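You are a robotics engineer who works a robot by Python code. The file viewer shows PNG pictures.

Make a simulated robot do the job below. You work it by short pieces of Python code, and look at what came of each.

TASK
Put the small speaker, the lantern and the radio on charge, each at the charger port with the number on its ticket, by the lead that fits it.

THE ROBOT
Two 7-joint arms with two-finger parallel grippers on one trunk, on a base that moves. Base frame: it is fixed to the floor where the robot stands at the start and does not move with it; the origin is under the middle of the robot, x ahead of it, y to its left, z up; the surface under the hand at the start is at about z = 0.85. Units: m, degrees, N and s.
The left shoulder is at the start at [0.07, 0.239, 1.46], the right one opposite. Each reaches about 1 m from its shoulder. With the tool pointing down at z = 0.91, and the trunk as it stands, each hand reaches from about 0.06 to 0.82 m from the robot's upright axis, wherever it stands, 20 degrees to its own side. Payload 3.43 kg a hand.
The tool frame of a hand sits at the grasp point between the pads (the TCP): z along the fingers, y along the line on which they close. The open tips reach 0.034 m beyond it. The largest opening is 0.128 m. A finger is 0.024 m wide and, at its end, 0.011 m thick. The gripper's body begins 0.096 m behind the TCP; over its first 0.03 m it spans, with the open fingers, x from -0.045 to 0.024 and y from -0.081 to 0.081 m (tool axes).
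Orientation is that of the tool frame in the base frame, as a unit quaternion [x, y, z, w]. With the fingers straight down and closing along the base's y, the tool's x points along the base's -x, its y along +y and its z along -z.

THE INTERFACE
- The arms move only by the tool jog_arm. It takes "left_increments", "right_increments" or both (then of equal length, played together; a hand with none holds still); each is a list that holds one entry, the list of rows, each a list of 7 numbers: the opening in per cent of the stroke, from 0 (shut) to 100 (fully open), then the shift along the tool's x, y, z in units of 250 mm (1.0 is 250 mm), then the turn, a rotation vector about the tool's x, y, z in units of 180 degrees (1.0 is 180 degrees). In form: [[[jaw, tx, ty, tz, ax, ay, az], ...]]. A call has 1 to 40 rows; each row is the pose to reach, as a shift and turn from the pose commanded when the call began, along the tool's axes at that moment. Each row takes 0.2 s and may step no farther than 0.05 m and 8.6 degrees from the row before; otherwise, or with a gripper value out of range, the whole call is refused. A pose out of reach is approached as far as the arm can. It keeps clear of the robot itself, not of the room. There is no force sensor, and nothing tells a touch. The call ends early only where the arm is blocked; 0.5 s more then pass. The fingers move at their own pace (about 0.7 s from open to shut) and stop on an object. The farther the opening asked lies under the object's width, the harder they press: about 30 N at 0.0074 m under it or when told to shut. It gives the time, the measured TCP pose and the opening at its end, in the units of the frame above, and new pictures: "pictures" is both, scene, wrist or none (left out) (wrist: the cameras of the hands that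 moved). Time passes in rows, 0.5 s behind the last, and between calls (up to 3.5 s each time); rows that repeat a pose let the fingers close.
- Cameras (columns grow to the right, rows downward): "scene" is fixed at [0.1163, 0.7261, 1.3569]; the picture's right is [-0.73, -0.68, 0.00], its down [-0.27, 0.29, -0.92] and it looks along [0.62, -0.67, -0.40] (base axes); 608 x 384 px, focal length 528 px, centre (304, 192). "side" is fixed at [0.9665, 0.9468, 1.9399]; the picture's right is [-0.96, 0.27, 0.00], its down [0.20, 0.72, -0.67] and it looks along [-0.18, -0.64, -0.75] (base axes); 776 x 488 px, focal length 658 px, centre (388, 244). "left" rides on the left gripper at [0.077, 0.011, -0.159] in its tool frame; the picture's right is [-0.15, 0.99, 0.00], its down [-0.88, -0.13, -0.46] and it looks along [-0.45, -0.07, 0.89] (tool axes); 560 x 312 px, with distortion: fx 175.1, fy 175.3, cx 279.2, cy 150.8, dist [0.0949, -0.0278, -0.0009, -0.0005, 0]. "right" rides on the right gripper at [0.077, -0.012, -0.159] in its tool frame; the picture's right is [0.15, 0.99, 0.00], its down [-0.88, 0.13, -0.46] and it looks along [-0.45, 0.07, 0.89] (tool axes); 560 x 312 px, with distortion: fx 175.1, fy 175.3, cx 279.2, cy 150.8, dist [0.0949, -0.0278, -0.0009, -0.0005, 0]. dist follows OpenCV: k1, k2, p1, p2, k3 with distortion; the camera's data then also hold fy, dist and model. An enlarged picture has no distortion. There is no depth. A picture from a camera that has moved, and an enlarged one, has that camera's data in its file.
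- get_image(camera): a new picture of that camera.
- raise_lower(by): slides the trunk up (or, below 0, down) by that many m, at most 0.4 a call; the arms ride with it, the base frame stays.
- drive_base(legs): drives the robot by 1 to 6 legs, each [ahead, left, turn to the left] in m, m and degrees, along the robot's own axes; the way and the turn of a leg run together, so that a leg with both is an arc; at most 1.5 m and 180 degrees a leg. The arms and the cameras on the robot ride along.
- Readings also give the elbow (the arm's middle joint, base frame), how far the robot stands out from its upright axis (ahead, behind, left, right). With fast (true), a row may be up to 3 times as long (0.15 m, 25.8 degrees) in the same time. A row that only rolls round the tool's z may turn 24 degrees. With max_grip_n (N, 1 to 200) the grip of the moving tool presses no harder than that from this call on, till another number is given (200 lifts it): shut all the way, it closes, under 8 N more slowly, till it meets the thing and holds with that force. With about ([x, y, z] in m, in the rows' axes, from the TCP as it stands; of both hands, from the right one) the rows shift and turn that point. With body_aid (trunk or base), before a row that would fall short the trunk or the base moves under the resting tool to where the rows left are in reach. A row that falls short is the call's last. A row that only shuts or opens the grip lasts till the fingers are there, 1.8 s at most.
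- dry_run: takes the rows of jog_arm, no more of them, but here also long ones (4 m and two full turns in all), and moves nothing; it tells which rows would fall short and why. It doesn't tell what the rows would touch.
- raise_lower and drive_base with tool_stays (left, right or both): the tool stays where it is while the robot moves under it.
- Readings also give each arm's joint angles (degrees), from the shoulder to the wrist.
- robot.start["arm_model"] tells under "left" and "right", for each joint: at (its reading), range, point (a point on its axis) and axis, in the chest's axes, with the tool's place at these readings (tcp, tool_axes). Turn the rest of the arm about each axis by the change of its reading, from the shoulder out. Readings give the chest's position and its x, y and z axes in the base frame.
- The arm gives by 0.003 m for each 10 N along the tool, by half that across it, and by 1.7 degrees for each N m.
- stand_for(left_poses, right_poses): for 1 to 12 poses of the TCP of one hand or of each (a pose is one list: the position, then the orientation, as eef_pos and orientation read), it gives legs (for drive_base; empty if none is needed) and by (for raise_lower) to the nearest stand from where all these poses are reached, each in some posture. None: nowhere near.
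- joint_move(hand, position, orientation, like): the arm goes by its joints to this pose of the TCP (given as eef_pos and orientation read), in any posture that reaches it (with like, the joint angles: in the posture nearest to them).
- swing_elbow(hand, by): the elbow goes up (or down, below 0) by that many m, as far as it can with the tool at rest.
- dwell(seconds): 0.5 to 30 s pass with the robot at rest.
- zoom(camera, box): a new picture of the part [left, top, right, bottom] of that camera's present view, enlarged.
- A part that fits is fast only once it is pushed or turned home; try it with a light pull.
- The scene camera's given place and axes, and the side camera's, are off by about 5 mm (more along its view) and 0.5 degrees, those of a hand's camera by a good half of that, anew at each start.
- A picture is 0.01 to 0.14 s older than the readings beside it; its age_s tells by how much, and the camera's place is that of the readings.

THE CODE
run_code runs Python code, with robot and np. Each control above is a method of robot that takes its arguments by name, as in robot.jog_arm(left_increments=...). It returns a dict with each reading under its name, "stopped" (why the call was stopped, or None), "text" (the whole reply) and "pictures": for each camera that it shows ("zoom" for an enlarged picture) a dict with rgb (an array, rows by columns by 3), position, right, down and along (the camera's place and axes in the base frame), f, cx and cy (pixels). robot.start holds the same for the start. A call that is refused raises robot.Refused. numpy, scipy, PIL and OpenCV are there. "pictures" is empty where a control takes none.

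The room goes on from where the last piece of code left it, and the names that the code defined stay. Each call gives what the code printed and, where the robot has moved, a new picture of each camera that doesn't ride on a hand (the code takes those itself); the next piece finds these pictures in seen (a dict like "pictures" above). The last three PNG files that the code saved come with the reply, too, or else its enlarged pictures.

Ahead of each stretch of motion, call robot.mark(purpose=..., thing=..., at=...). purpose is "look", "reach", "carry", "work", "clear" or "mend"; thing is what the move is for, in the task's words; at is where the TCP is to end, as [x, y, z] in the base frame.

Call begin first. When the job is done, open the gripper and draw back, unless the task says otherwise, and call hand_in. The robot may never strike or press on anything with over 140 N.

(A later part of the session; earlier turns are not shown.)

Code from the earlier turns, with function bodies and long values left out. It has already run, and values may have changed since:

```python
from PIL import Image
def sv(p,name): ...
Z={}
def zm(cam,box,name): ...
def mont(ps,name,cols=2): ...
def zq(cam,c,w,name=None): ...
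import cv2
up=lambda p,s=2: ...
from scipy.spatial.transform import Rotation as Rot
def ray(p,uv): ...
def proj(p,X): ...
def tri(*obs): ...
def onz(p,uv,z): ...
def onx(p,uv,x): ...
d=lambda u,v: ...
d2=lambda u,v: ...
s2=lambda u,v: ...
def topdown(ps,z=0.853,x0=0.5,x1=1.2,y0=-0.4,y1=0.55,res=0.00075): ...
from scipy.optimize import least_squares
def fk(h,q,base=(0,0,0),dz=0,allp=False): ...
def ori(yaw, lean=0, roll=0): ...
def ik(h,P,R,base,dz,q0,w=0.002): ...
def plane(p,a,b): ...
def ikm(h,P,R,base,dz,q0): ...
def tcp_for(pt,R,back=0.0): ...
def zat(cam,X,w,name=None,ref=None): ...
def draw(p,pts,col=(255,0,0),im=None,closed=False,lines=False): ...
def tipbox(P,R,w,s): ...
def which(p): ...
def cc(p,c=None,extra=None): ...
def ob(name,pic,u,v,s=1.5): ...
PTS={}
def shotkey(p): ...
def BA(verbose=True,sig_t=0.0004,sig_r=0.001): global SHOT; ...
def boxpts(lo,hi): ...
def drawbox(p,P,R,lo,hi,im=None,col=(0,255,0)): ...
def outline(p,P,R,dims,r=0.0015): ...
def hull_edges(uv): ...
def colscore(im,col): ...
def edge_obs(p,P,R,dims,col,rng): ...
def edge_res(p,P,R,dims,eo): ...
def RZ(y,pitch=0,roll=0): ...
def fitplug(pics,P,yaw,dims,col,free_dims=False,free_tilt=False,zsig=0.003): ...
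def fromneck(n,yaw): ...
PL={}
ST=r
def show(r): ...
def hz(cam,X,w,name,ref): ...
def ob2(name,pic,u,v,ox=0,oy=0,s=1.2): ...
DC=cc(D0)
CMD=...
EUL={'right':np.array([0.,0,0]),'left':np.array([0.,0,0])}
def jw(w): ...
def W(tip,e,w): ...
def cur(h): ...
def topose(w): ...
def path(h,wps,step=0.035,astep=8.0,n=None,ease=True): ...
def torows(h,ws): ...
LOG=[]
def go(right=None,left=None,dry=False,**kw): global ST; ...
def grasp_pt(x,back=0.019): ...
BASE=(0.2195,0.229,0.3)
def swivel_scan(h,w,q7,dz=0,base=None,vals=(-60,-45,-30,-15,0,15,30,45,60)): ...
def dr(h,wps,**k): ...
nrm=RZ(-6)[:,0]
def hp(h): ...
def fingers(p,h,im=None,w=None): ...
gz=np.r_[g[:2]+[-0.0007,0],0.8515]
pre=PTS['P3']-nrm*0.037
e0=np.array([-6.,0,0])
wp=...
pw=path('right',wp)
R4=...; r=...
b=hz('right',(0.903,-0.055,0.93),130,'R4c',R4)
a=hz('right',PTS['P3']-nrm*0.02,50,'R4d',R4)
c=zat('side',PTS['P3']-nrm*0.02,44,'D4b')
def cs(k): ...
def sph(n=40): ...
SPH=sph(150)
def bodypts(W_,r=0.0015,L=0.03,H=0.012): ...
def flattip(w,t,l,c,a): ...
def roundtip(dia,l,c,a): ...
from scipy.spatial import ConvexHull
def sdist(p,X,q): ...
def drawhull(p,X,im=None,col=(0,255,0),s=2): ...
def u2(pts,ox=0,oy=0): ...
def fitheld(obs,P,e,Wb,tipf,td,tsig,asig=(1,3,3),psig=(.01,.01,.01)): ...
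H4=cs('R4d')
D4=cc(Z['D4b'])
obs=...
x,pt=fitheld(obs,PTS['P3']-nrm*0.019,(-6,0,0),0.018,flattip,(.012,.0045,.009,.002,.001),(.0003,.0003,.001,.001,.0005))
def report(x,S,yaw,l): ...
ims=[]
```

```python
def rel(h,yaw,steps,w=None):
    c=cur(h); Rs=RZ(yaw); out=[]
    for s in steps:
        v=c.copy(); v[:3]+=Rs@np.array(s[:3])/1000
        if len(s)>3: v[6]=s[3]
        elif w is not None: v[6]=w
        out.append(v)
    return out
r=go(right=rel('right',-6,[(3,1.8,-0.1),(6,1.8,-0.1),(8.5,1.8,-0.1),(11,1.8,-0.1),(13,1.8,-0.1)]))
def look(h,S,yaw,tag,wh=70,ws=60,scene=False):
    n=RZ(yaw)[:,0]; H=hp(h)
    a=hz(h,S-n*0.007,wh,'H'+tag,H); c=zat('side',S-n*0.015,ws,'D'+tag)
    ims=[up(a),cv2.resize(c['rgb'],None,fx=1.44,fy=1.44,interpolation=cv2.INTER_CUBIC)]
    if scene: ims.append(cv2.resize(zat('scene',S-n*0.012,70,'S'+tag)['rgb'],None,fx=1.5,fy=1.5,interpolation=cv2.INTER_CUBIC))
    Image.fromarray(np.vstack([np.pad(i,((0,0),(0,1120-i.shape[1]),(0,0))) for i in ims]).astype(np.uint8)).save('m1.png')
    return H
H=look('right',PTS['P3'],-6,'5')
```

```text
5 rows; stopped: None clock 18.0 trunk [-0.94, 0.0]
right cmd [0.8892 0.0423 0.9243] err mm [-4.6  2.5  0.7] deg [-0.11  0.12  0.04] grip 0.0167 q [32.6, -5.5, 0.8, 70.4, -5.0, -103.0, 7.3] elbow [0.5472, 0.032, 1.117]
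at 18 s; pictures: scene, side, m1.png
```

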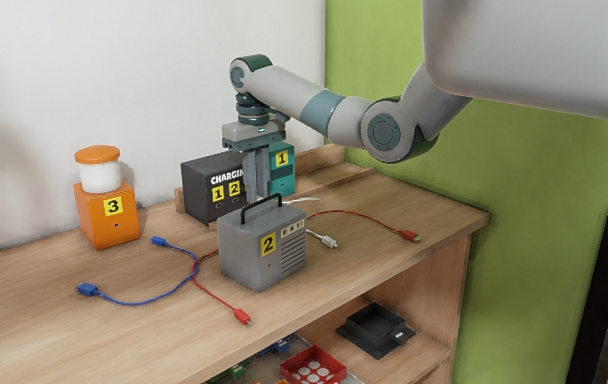

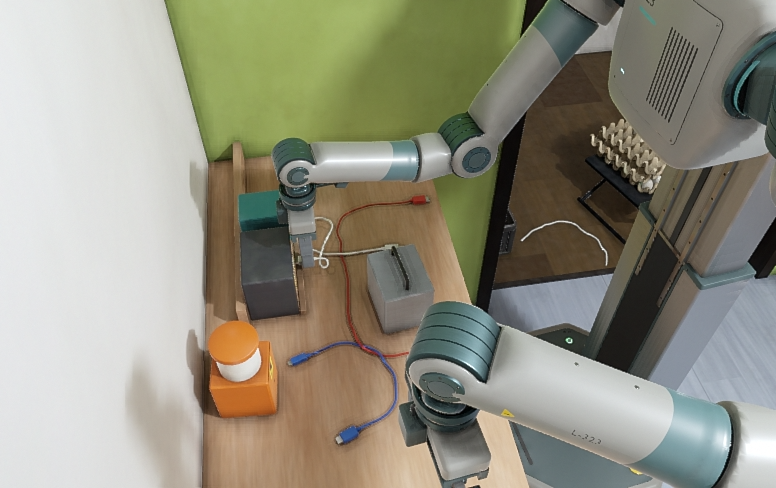

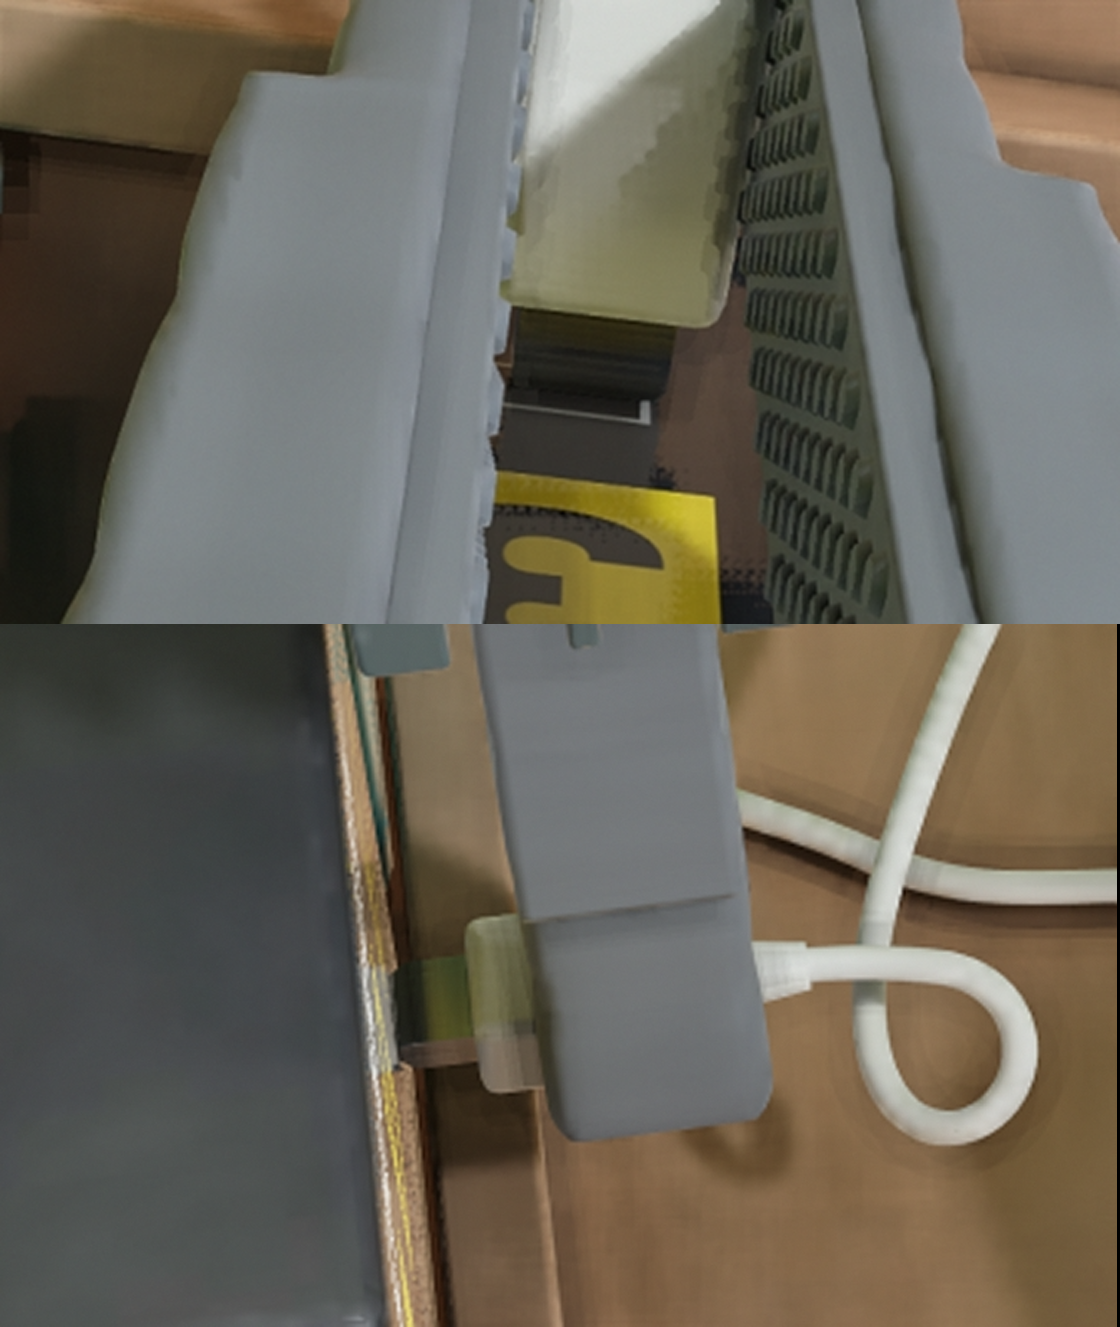

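```python
def pin(k,feats):
    # shift the camera so that known points land on their pixels
    p=Z[k]; 
    def f(x):
        q=cc(p,None,x); return np.r_[np.concatenate([proj(q,X)-uv for X,uv in feats]),x/np.r_[[.001]*3,[.002]*3]*0.7]
    r=least_squares(f,np.zeros(6),x_scale=.001); SHOT[shotkey(p)]=r.x
    print('pin',(r.x*1000).round(1),'res',r.fun[:-6].round(1)); return cc(p,None,r.x)
def onface(p,uv,S,yaw):
    o,d_=ray(p,uv); n=RZ(yaw)[:,0]; return o+d_*((S-o)@n)/(d_@n)
cs4=cs('R4'); PC=[RZ(-6).T@(onface(cs4,uv,PTS['P3'],-6)-PTS['P3']) for uv in u2([(493,387),(626,402),(627,438),(490,422)])]
print(np.array(PC)*1000)
H5=pin('H5',[(PTS['T3BL'],u2((715,497))),(PTS['P3']+RZ(-6)@PC[2],u2((651,424)))])
D5=cc(Z['D5'])
us=lambda pts:(np.array(pts,float)-[0,624]+.5)/1.44-.5
obs=[(H5,'b',u2([(525,308),(695,327),(728,280)])),(H5,'t',u2([(516,320),(513,370),(675,335),(668,378),(540,391),(640,402)])),
(D5,'t',us([(455,956),(420,959),(430,1066),(470,1062)])),(D5,'b',us([(490,917),(515,914),(466,940),(479,1040),(505,1092),(538,1089)]))]
TA=(.012,.0045,.009,.002,.0012)
x,pt=fitheld(obs,PTS['P3']-nrm*0.009,(-6,0,0),0.018,flattip,TA,(.0001,.0001,.0002,.0003,.0003),asig=(.7,1,2))
report(x,PTS['P3'],-6,x[8])
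for h,P,e,ea in LOG: print(P,(e*1000).round(1),ea.round(2))
print(ST['chest position'],ST['chest axes'],ST['robot x, y, heading'])
for q in([30.6,-5.3,0.8,74.3,-4.9,-104.4,6.9],[32.6,-5.5,0.8,70.4,-5.0,-103.0,7.3]):
    P,R=fk('right',q,BASE); print(P,np.degrees(Rot.from_matrix(R@ori(-6).T).as_rotvec()))
```

```text
[[-0.     -7.2411 -3.402 ]
 [-0.      7.3726 -3.741 ]
 [-0.      7.3703  3.6103]
 [ 0.     -7.2526  3.7981]]
pin [ 0.3 -0.7 -0.2 -0.4 -0.4 -0.2] res [-0.4 -0.7  0.4  0.7]
front [0.9045 0.041  0.8938] ypr [-5.6 -0.6 -0.1] tip [11.96  4.5   8.76  2.03  1.45] sd mm [0.14 0.08 0.12] sd deg [0.5 0.8 1.1]
res mm [-0.2  -0.35  0.02 -0.06 -0.25  0.    0.   -0.02 -0.11  0.06  0.2  -0.11 -0.   -0.17 -0.18  0.5   0.31 -0.27 -0.15]
tip rel socket (along,left,up) mm [ 0.38  2.23 -0.98] front [-8.37  2.17 -1.08]
[ 0.6442 -0.2598  0.9104] [ 0.2 -1.2  1.3] [ 0.15 -0.11  0.11]
[ 0.6432 -0.2612  0.8854] [ 0.7 -0.2  1.9] [0.07 0.24 0.1 ]
[0.876  0.0419 0.9244] [-0.8 -0.7  1.8] [ 0.21 -0.36  0.16]
[0.8892 0.0423 0.9243] [-4.6  2.5  0.7] [-0.11  0.12  0.04]
[0.2233, 0.231, 1.4602] [[1.0, 0.0031, -0.003], [-0.0031, 1.0, -0.0016], [0.003, 0.0016, 1.0]] [0.2222, 0.231, 0.3]
[0.8748 0.0404 0.9306] [ 0.3448 -0.7112  0.1477]
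[0.8864 0.0443 0.9285] [ 0.2952 -0.2288  0.1636]
at 18 s; pictures: none, as the robot has not moved
```

```python
robot.mark(purpose='mend',thing='white lead, charger plug to port 3',at=list(topose(W(PTS['P3']-nrm*0.018,e0,0))[0]))
r=go(right=rel('right',-6,[(-4,0,0),(-6.5,-1.0,0.3)]))
H=look('right',PTS['P3'],-6,'6')
```

```text
2 rows; stopped: None clock 19.7 trunk [-0.94, 0.0]
right cmd [0.8826 0.042  0.9246] err mm [-2.3  0.4  1.9] deg [ 0.1  -0.23  0.04] grip 0.0167 q [31.7, -5.4, 0.7, 72.4, -5.0, -103.7, 7.2] elbow [0.5434, 0.0317, 1.1136]
at 20 s; pictures: scene, side, m1.png
```

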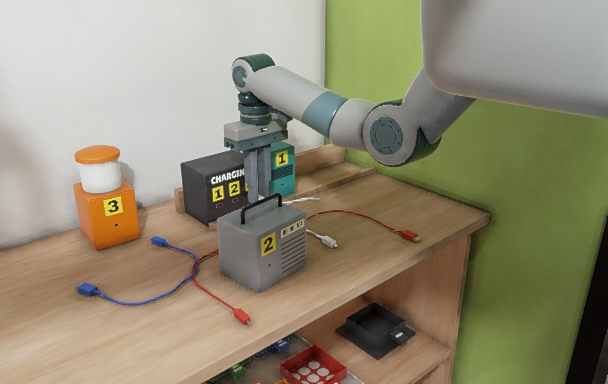

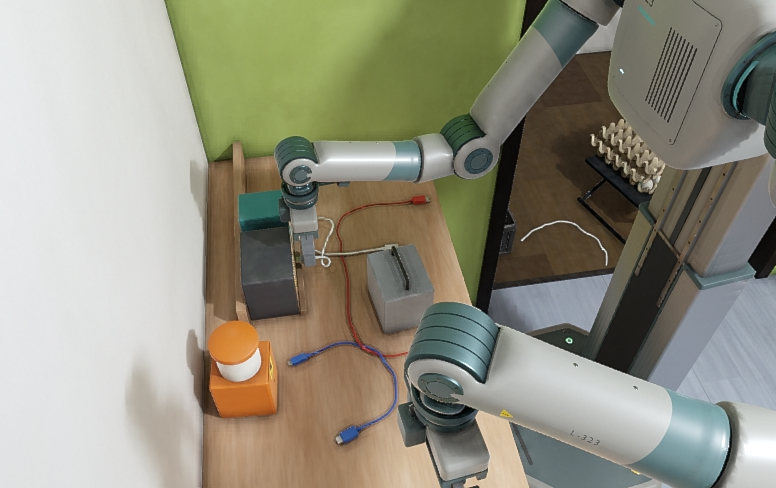

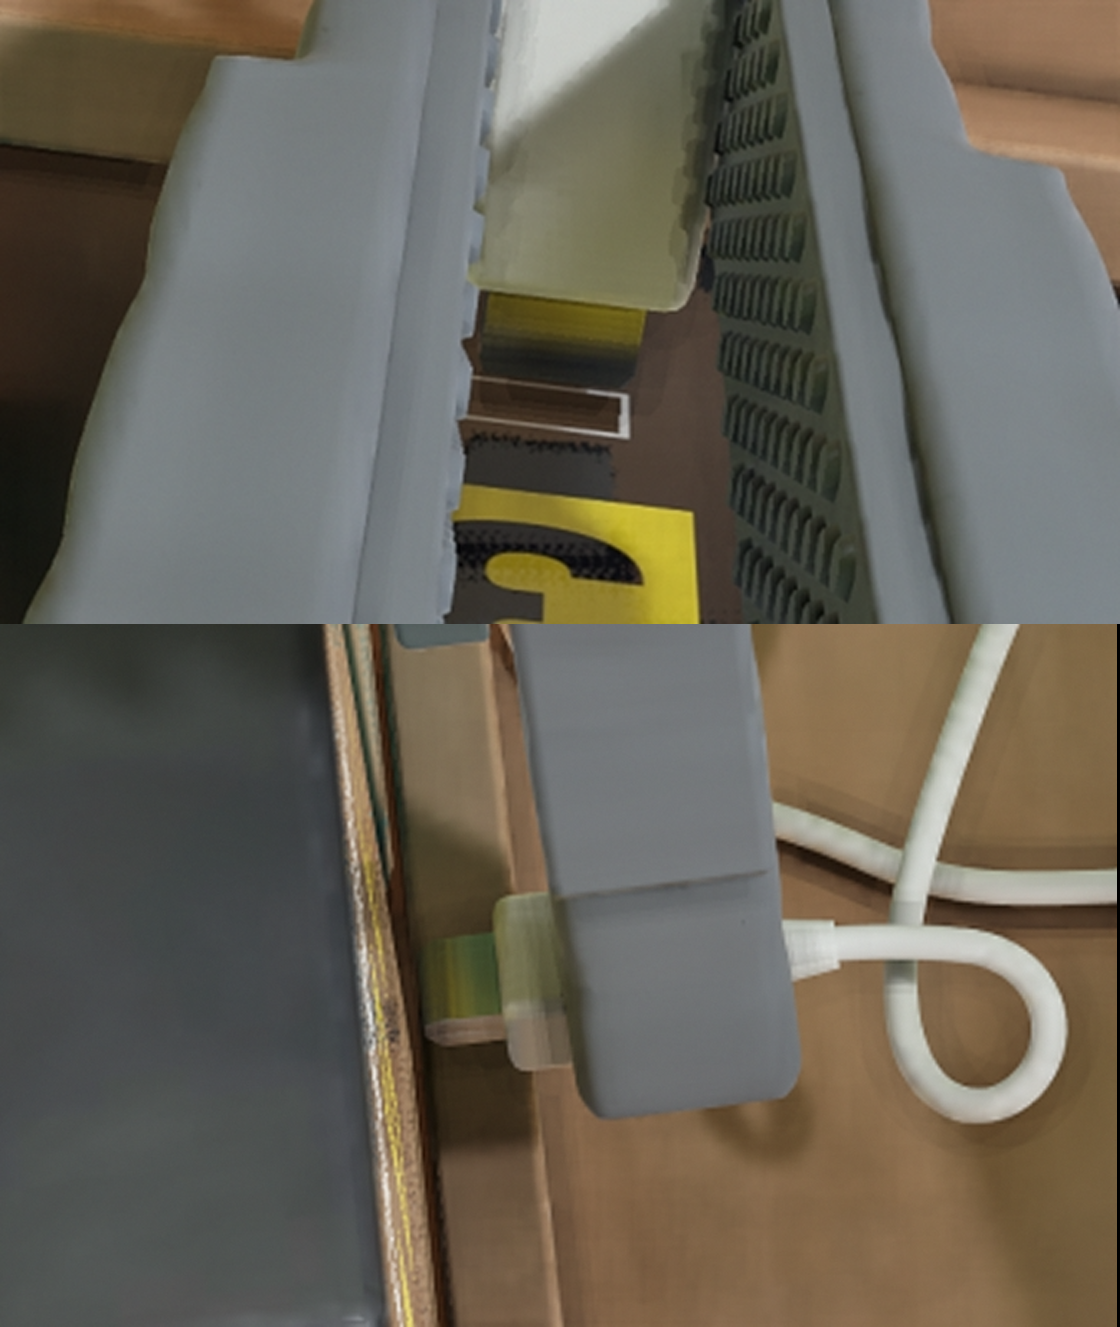

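```python
H6=pin('H6',[(PTS['T3BL'],u2((693,512))),(PTS['P3']+RZ(-6)@PC[2],u2((629,439))),(PTS['P3']+RZ(-6)@PC[1],u2((629,394)))])
D6=cc(Z['D6'])
obs=[(H6,'b',u2([(495,292),(665,311),(698,262)])),(H6,'t',u2([(487,303),(481,355),(644,319),(636,365),(510,376),(610,387)])),
(D6,'t',us([(485,934),(450,937),(422,960),(425,1015),(455,1045),(498,1041)])),(D6,'b',us([(517,896),(545,893),(494,920),(506,1018),(532,1070),(566,1067)]))]
x,pt=fitheld(obs,PTS['P3']-nrm*0.012,(-6,0,0),0.018,flattip,TA,(.0001,.0001,.0002,.0003,.0003),asig=(.7,1,2))
report(x,PTS['P3'],-6,x[8])
P,R=fk('right',ST['right_joint angles'],BASE); print(P)
```

```text
pin [-0.4  0.2 -0.5  0.4  0.5  0.2] res [-0.5 -0.4  0.4  0.8  0.1 -0.4]
front [0.9011 0.0401 0.8954] ypr [-6.  -0.6 -0.1] tip [11.96  4.51  9.01  2.08  1.64] sd mm [0.15 0.08 0.13] sd deg [0.5 0.8 1.2]
res mm [-0.41 -0.6   0.06 -0.27 -0.27  0.04  0.03 -0.24 -0.24  0.11  0.23  0.2   0.24 -0.09  0.03 -0.17 -0.2   0.46  0.28 -0.38 -0.26]
tip rel socket (along,left,up) mm [-2.67  0.91  0.58] front [-11.68   0.91   0.48]
[0.8818 0.0425 0.9309]
at 20 s; pictures: none, as the robot has not moved
```

```python
robot.mark(purpose='work',thing='white lead, charger plug into port 3',at=list(topose(W(PTS['P3']-nrm*0.018,e0,0))[0]))
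r=go(right=rel('right',-6,[(1,-0.9,-0.2),(3,-0.9,-0.2),(5,-0.9,-0.2),(7,-0.9,-0.2)]))
H=look('right',PTS['P3'],-6,'7')
```

```text
4 rows; stopped: None clock 20.8 trunk [-0.94, 0.0]
right cmd [0.8895 0.0404 0.9244] err mm [-2.  -0.5  1.8] deg [ 0.11 -0.01 -0.07] grip 0.0167 q [32.7, -5.2, 0.9, 70.6, -4.8, -103.1, 7.1] elbow [0.5457, 0.0273, 1.1202]
at 21 s; pictures: scene, side, m1.png
```

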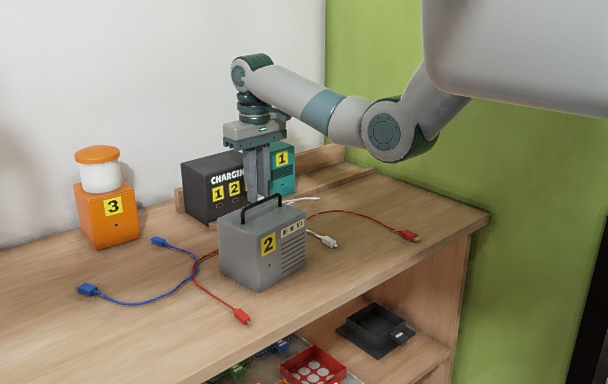

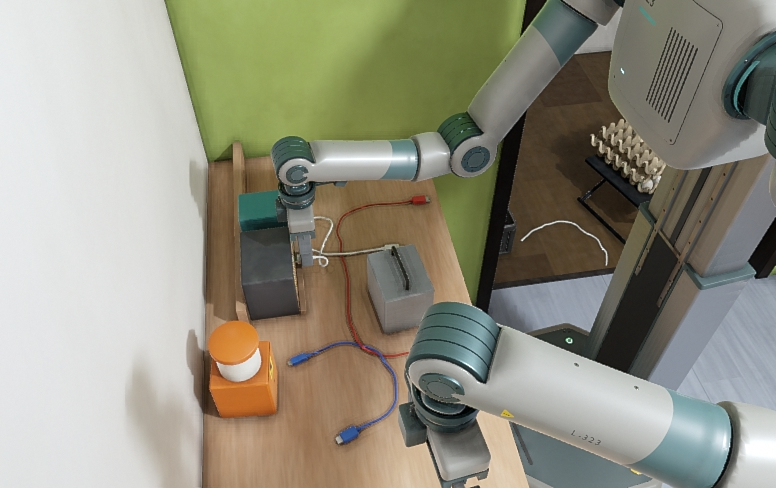

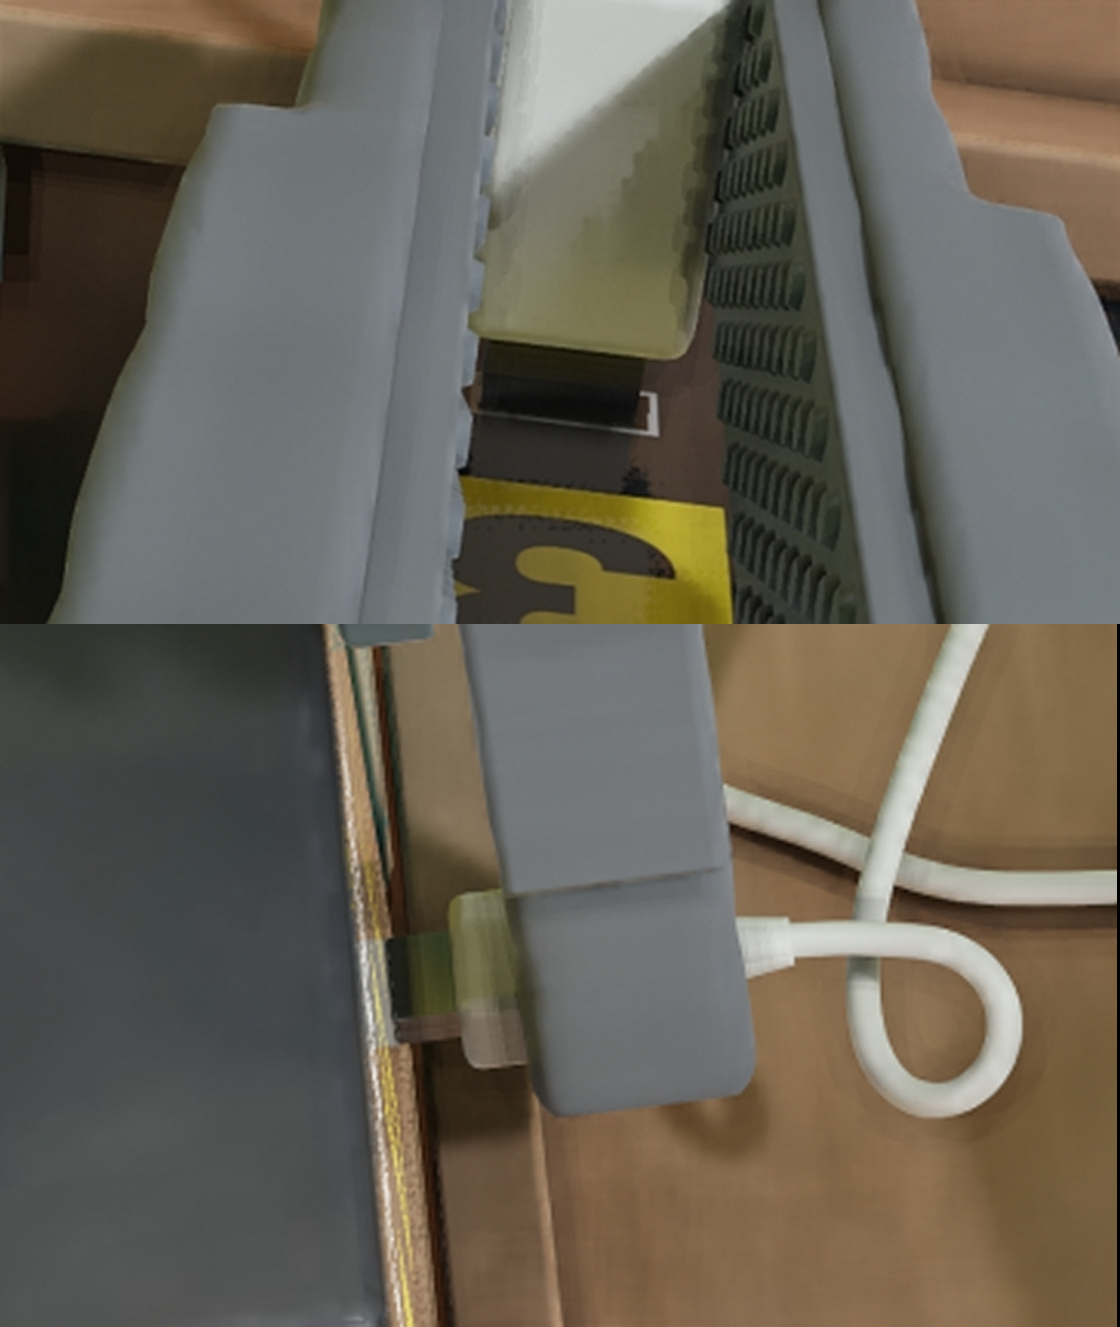

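```python
H7=pin('H7',[(PTS['T3BL'],u2((724,508))),(PTS['P3']+RZ(-6)@PC[2],u2((658,437))),(PTS['P3']+RZ(-6)@PC[1],u2((657,392)))])
D7=cc(Z['D7'])
obs=[(H7,'b',u2([(495,340),(662,359),(697,310)])),(H7,'t',u2([(485,352),(481,395),(643,367),(639,395)])),
(D7,'t',us([(440,932),(405,937),(412,1042),(455,1039)])),(D7,'b',us([(472,893),(498,891),(449,918),(462,1015),(488,1068),(522,1065)]))]
x,pt=fitheld(obs,PTS['P3']-nrm*0.007,(-6,0,0),0.018,flattip,TA,(.0001,.0001,.0002,.0003,.0003),asig=(.7,1,2))
report(x,PTS['P3'],-6,x[8])
r=go(right=rel('right',-6,[(2,0,-0.1),(4,0.1,-0.2),(6,0.2,-0.3),(7.5,0.2,-0.3)]))
H=look('right',PTS['P3'],-6,'8')
```

```text
pin [-0.1 -0.8 -0.5 -0.2  0.1 -0.2] res [-0.7 -0.5  0.5  0.5  0.2 -0. ]
front [0.9058 0.0381 0.895 ] ypr [-5.6 -0.8  0.8] tip [11.98  4.52  9.    2.01  1.2 ] sd mm [0.17 0.08 0.12] sd deg [0.5 0.9 1.2]
res mm [-0.36 -0.56  0.08 -0.04 -0.15 -0.03  0.02  0.12  0.03 -0.13  0.11 -0.05 -0.17  0.5   0.25 -0.3  -0.17]
tip rel socket (along,left,up) mm [ 2.24 -0.53  0.24] front [-6.76 -0.58  0.11]
4 rows; stopped: None clock 21.9 trunk [-0.94, 0.0]
right cmd [0.8969 0.0398 0.9241] err mm [-3.3  0.1  2.2] deg [ 0.13  0.34 -0.07] grip 0.0167 q [34.0, -5.1, 1.1, 68.1, -4.8, -102.3, 7.2] elbow [0.5537, 0.0287, 1.1244]
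at 22 s; pictures: scene, side, m1.png
```

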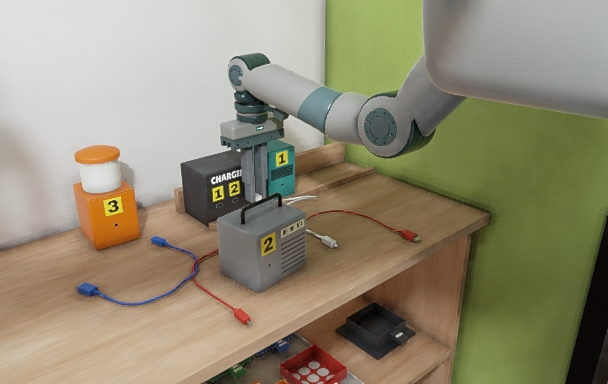

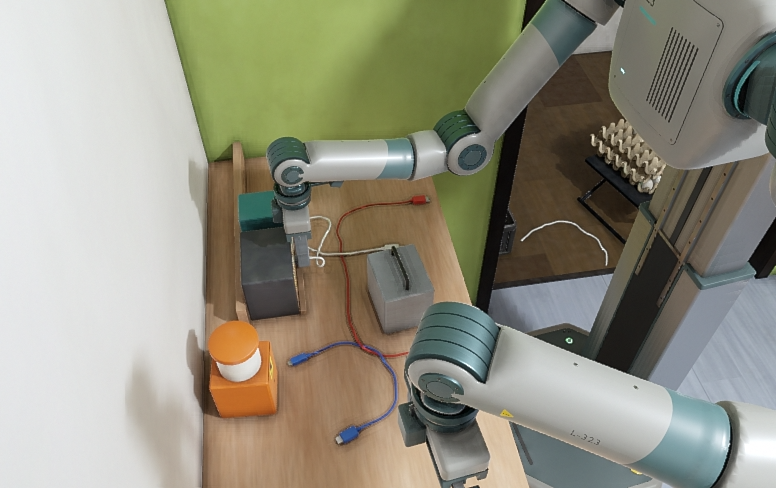

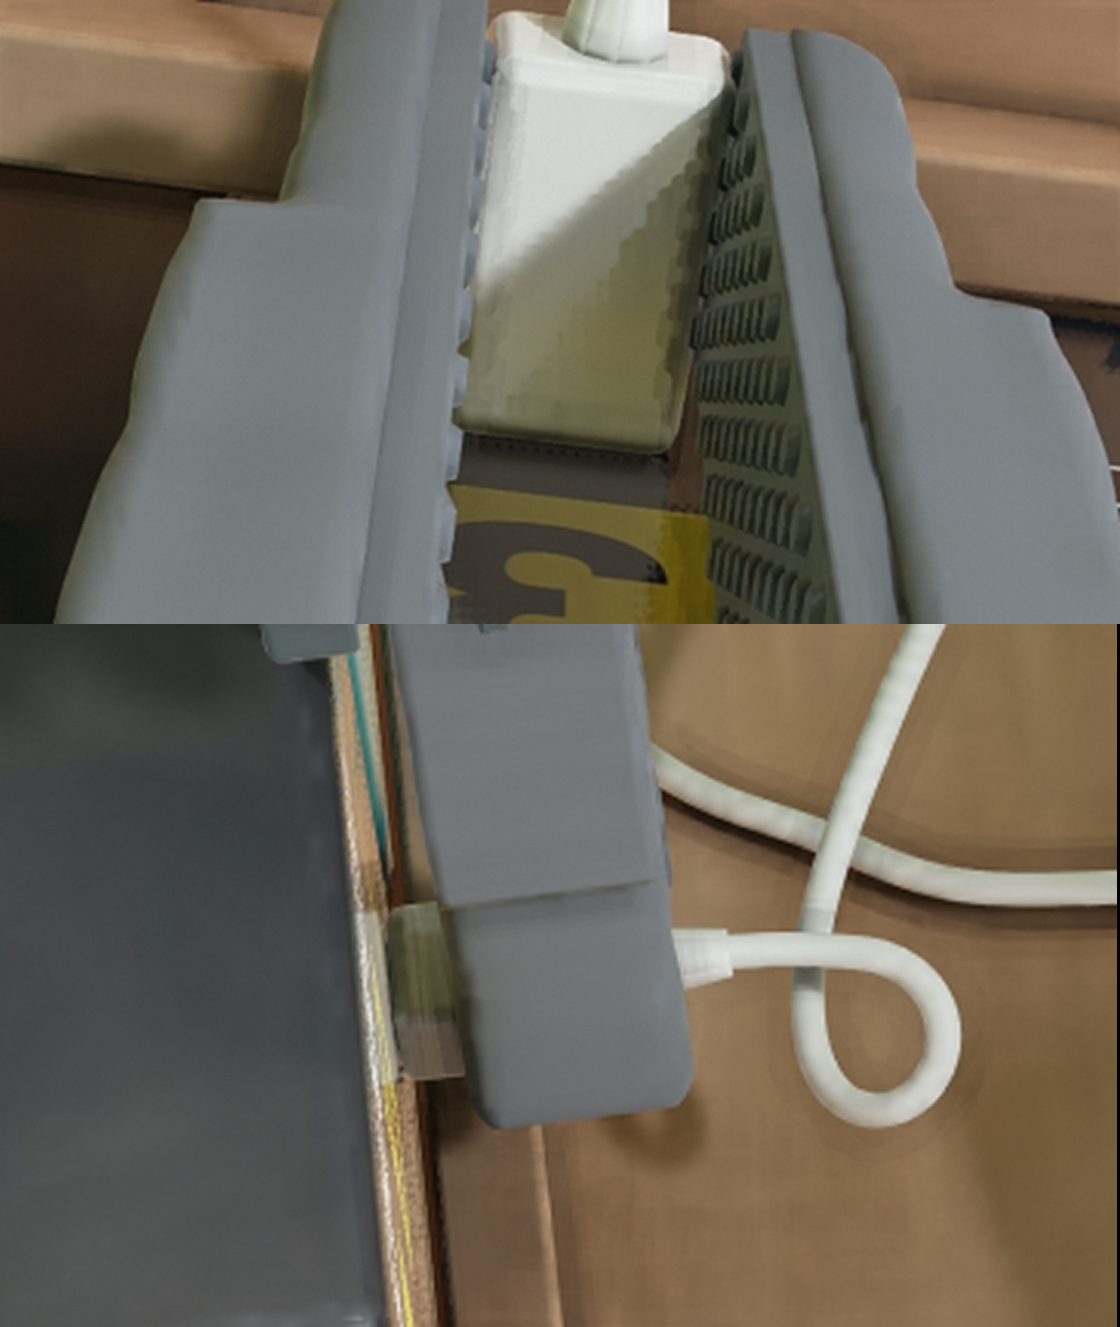

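```python
def shift(a,b,box):
    A=cv2.cvtColor(np.asarray(a['rgb']).astype(np.uint8),cv2.COLOR_RGB2GRAY).astype(np.float32); B=cv2.cvtColor(np.asarray(b['rgb']).astype(np.uint8),cv2.COLOR_RGB2GRAY).astype(np.float32)
    l,t,r_,b_=[int(v) for v in box]; m=cv2.matchTemplate(B,A[t:b_,l:r_],cv2.TM_CCOEFF_NORMED); _,s,_,(u,v)=cv2.minMaxLoc(m)
    def sub(m0,m1,m2): return 0.5*(m0-m2)/(m0-2*m1+m2)
    du=sub(*m[v,u-1:u+2]) if 0<u<m.shape[1]-1 else 0; dv=sub(*m[v-1:v+2,u]) if 0<v<m.shape[0]-1 else 0
    return np.array([u+du-l,v+dv-t]),round(float(s),2)
def sidechk(S,yaw,tag,ref,box):
    c=zat('side',S-RZ(yaw)[:,0]*0.015,60,tag); d_,s=shift(Z[ref],c,box)
    k=((S-DC['position'])@DC['along'])/c['f']*1000
    print(tag,'moved mm (right=out, down)',(d_*k).round(2),s); return c
neck=(480,205,535,255)
r=go(right=rel('right',-6,[(1.5,0,0)]))
a=sidechk(PTS['P3'],-6,'D9','D8',neck)
r=go(right=rel('right',-6,[(-2.5,0,0),(-4.8,0,0)]))
b=sidechk(PTS['P3'],-6,'D10','D8',neck)
mont([a,b],'m1.png')
```

```text
1 rows; stopped: None clock 22.4 trunk [-0.94, 0.0]
right cmd [0.8984 0.0396 0.9241] err mm [-4.6  0.3  2.2] deg [-0.09  0.46  0.04] grip 0.0167 q [34.1, -5.1, 1.1, 68.0, -4.8, -102.3, 7.2] elbow [0.5537, 0.0287, 1.1244]
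D9 moved mm (right=out, down) [-0.2   0.02] 1.0
2 rows; stopped: None clock 23.1 trunk [-0.94, 0.0]
right cmd [0.8937 0.0401 0.9241] err mm [-0.2 -0.3  2.1] deg [ 0.22 -0.24  0.16] grip 0.0167 q [33.4, -5.1, 1.0, 69.4, -4.7, -102.4, 7.0] elbow [0.5556, 0.0288, 1.1226]
D10 moved mm (right=out, down) [-0.26  0.16] 0.99
at 23 s; pictures: scene, side, m1.png
```

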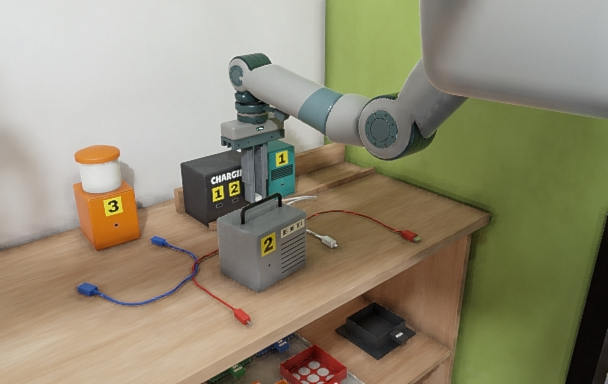

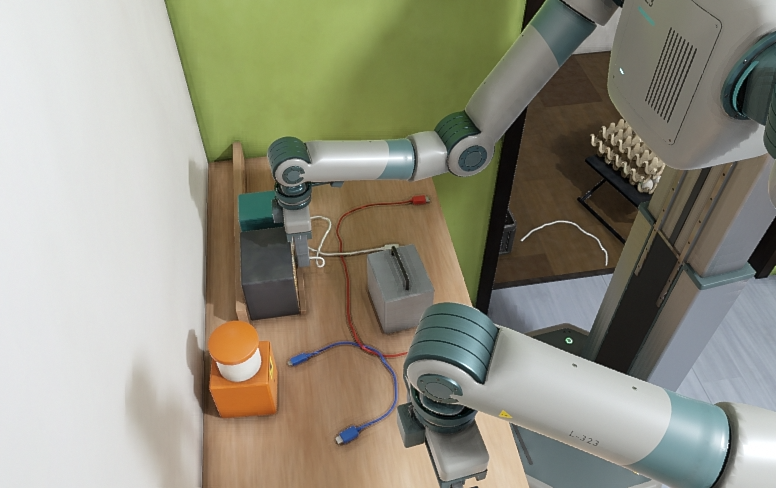

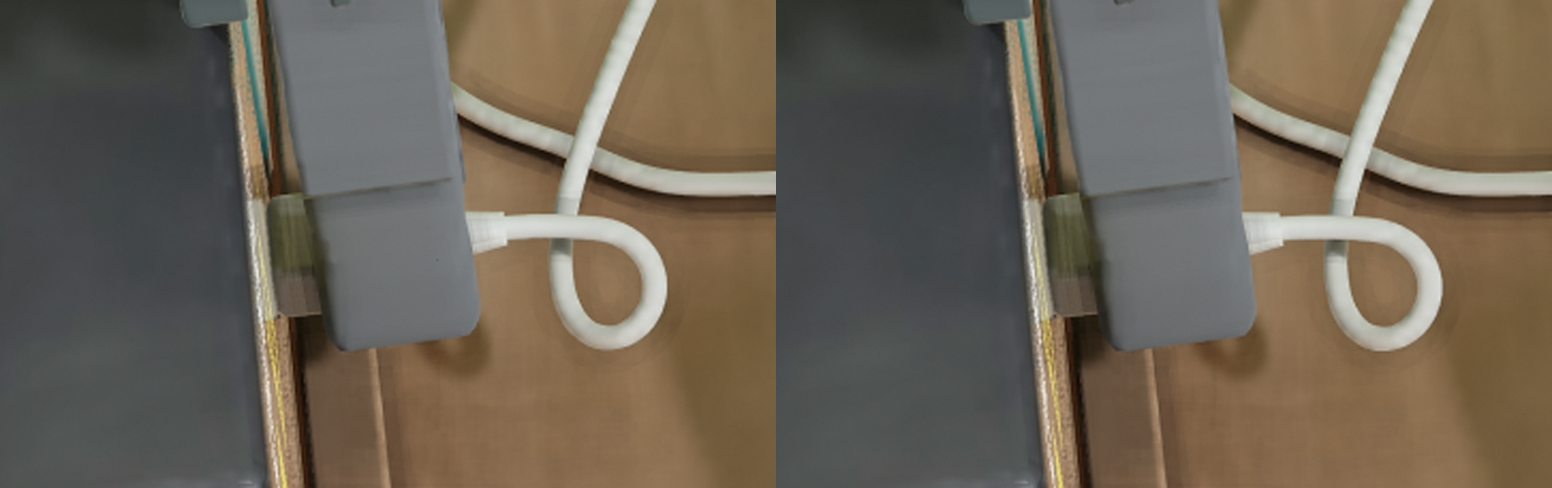

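```python
CMD['right'][0]=CMD['right'][0]+[-0.0005,-0.0004,0.0018]
zat('side',PL['bA'][:3],90,'bAd2'); zat('scene',PL['bA'][:3],70,'bAs2'); zat('side',PL['bB'][:3],90,'bBd2'); zat('scene',PL['bB'][:3],70,'bBs2')
PL['bA'],i1=fitplug(['bAd2','bAs2',cs('R1bA'),cs('L1bA')],PTS['bAn']+0.038*RZ(16)[:,0],16,(.03,.018,.012),'b')
PL['bB'],i2=fitplug(['bBd2','bBs2',cs('L1bB')],PTS['bBn']+0.038*RZ(12.6)[:,0],12.6,(.03,.013,.012),'b')
gA=grasp_pt(PL['bA'],0.018); gB=grasp_pt(PL['bB'],0.018); print(gA,gB)
eA=np.array([PL['bA'][3],10,0]); eB=np.array([PL['bB'][3],10,0])
c=cur('right'); rel1=[np.r_[c[:6],0.029]]
hB=np.r_[gB[:2],0.853]-ori(*eB)[:,2]*0.022; hA=np.r_[gA[:2],0.853]-ori(*eA)[:,2]*0.022
def withstate(h,w,fn):
    s=(CMD[h],EUL[h]); CMD[h]=list(topose(w)); EUL[h]=w[3:6].copy()
    try: return fn()
    finally: CMD[h],EUL[h]=s
wr=[W(c[:3]+[-0.003,0,0.024],(-6,1,0),0.029),W((0.878,0.10,0.925),(0,5,0),0.03),W((0.89,0.19,0.91),(7,9,0),0.03),W(hB,eB,0.03)]
wl=[W((0.85,0.53,1.02),(8,5,0),0.07),W(hA+[-0.005,0.01,0.04],eA,0.036),W(hA,eA,0.036)]
n=15
pr=rel1+withstate('right',rel1[-1],lambda:path('right',wr,n=n-1)); pl_=path('left',wl,n=n)
print([np.linalg.norm(topose(a)[0]-topose(b)[0]).round(3) for a,b in zip(pl_[:-1],pl_[1:])])
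print(np.array(pr).round(3))
e10=np.array([-6.,10,0])
preB=PTS['ssock']-nrm*0.03; preA=PTS['P1']-nrm*0.032
r=go(right=pr+[W(np.r_[gB[:2],.853],eB,.03),W((0.86,0.19,0.9),(5,10,0),0),W((0.83,0.04,0.92),(0,10,0),0),W(preB,e10,0),W(preB+nrm*.016,e10,0)],
     left=pl_+[W(np.r_[gA[:2],.853],eA,.03),W((0.85,0.37,0.9),(5,10,0),0),W((0.84,0.22,0.9),(0,10,0),0),W(preA,e10,0),W(preA+nrm*.018,e10,0)],dry=True)
```

```text
P [0.903  0.4301 0.8548] yaw 16.0 dims [30. 18. 12.] tilt [ 0. -0.] med res 0.72 [58, 45, 72, 45]
P [0.9611 0.2543 0.8544] yaw 13.2 dims [30. 13. 12.] tilt [-0. -0.] med res 0.80 [60, 47, 36]
[0.8857 0.4251 0.8548] [0.9436 0.2502 0.8544]
[np.float64(0.028), np.float64(0.028), np.float64(0.028), np.float64(0.028), np.float64(0.028), np.float64(0.028), np.float64(0.028), np.float64(0.028), np.float64(0.028), np.float64(0.028), np.float64(0.028), np.float64(0.028), np.float64(0.028), np.float64(0.013)]
[[ 0.893  0.04   0.892 -6.     0.     0.     0.029]
 [ 0.892  0.04   0.904 -6.     0.364  0.     0.029]
 [ 0.887  0.046  0.92  -5.369  1.854  0.     0.029]
 [ 0.882  0.065  0.923 -3.383  3.133  0.     0.03 ]
 [ 0.879  0.085  0.925 -1.394  4.215  0.     0.03 ]
 [ 0.878  0.105  0.925  0.471  5.294  0.     0.03 ]
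 [ 0.879  0.126  0.923  2.089  6.366  0.     0.03 ]
 [ 0.881  0.146  0.92   3.575  7.358  0.     0.03 ]
 [ 0.885  0.166  0.916  5.039  8.224  0.     0.03 ]
 [ 0.889  0.186  0.911  6.607  8.89   0.     0.03 ]
 [ 0.896  0.204  0.905  8.308  9.315  0.     0.03 ]
 [ 0.906  0.22   0.897  9.857  9.644  0.     0.03 ]
 [ 0.919  0.233  0.888 11.276  9.871  0.     0.03 ]
 [ 0.933  0.245  0.879 12.615  9.987  0.     0.03 ]
 [ 0.94   0.249  0.875 13.203 10.     0.     0.03 ]]
20 rows: every row is in reach
at 23 s; pictures: scene, side, 134_zoom.png, 135_zoom.png, 136_zoom.png
```

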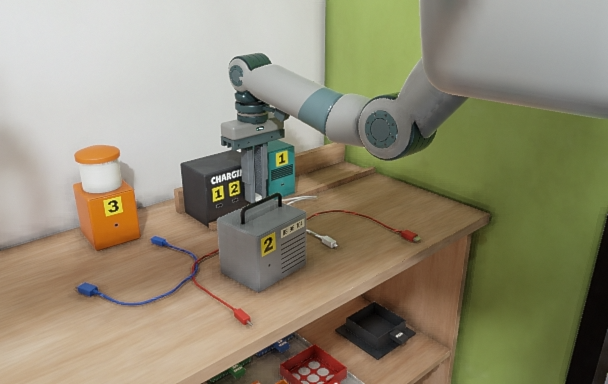

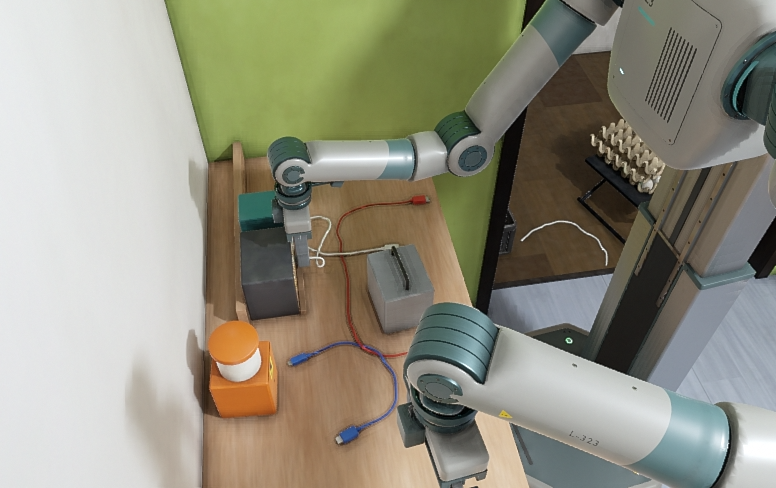

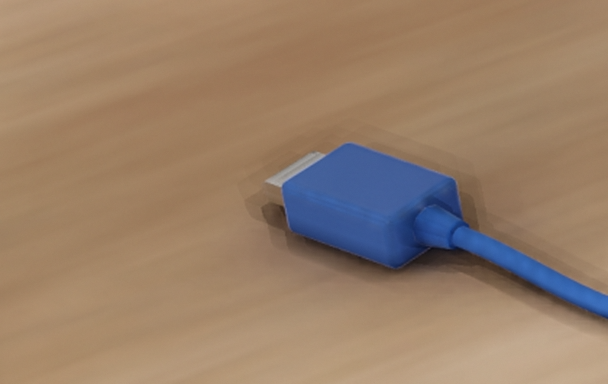

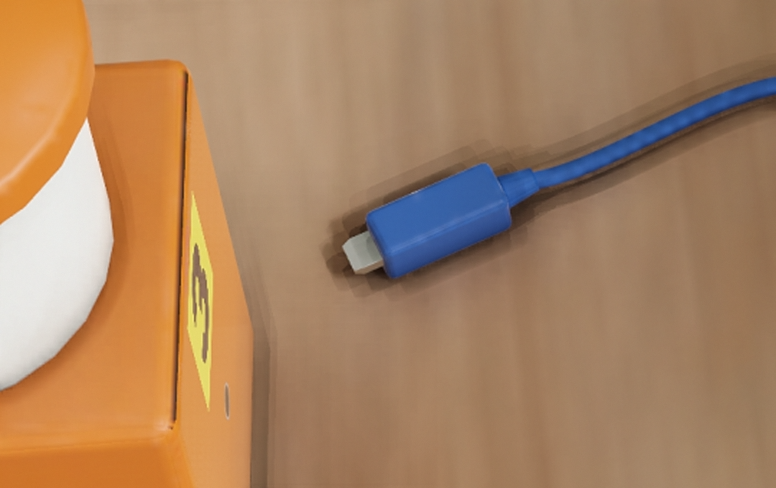

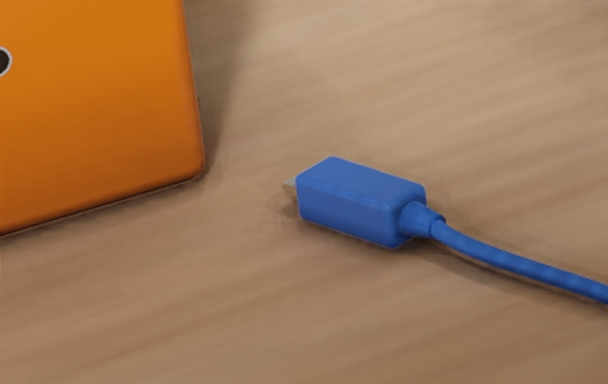

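```python
robot.mark(purpose='clear',thing='white lead, charger plug',at=list(topose(pr[2])[0]))
r=go(right=[pr[0],pr[1],W(pr[0][:3]+[-0.003,0,0.026],(-6,1,0),0.029)])
robot.mark(purpose='reach',thing='blue lead, both plugs',at=list(topose(W(np.r_[gB[:2],.853],eB,0))[0]))
r=go(right=path('right',wr[1:],n=13),left=path('left',wl,n=13))
HR=hp('right'); HL=hp('left')
a=hz('right',gB+[0.003,0,0.006],110,'R11',HR); b=hz('left',gA+[0.003,0,0.006],110,'L11',HL)
xB,i1=fitplug(['R11'],PL['bB'][:3],PL['bB'][3],(.03,.013,.012),'b',zsig=0.0003)
xA,i2=fitplug(['L11'],PL['bA'][:3],PL['bA'][3],(.03,.018,.012),'b',zsig=0.0003)
c=zat('scene',gB+[0,0,0.015],70,'S11B'); e=zat('scene',gA+[0,0,0.015],80,'S11A'); f=zat('side',gB+[0,0,0.015],90,'D11B'); g_=zat('side',gA+[0,0,0.015],90,'D11A')
mont([fingers(cc(a),'right',i1[0]),fingers(cc(b),'left',i2[0]),fingers(cc(c),'right'),fingers(cc(e),'left'),fingers(cc(f),'right'),fingers(cc(g_),'left')],'m1.png')
```

```text
3 rows; stopped: None clock 24.4 trunk [-0.94, 0.0]
right cmd [0.8896 0.0398 0.9519] err mm [-2.4 -0.8 -0.3] deg [0.18 0.19 0.16] grip 0.0289 q [32.7, -5.2, 0.7, 75.0, -4.9, -106.6, 6.8] elbow [0.548, 0.0299, 1.1176]
13 rows; stopped: None clock 28.3 trunk [-0.94, 0.0]
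right cmd [0.9341 0.248  0.9081] err mm [0.8 0.4 0.3] deg [ 0.11 -0.04  0.07] grip 0.0289 q [39.8, -15.1, -16.0, 49.9, -2.4, -81.9, 8.8] elbow [0.577, 0.1076, 1.1625]
left cmd [0.8764 0.4224 0.9081] err mm [-1.6 -1.7 -0.2] deg [-0.16  0.01  0.22] grip 0.0359 q [51.9, 28.2, -76.2, 80.1, 48.5, -75.3, 69.0] elbow [0.6014, 0.6457, 1.2212]
P [0.9617 0.2552 0.8545] yaw 12.2 dims [30. 13. 12.] tilt [ 0. -0.] med res 0.37 [51]
P [0.9061 0.4304 0.8546] yaw 15.4 dims [30. 18. 12.] tilt [0. 0.] med res 0.57 [58]
at 28 s; pictures: scene, side, m1.png
```

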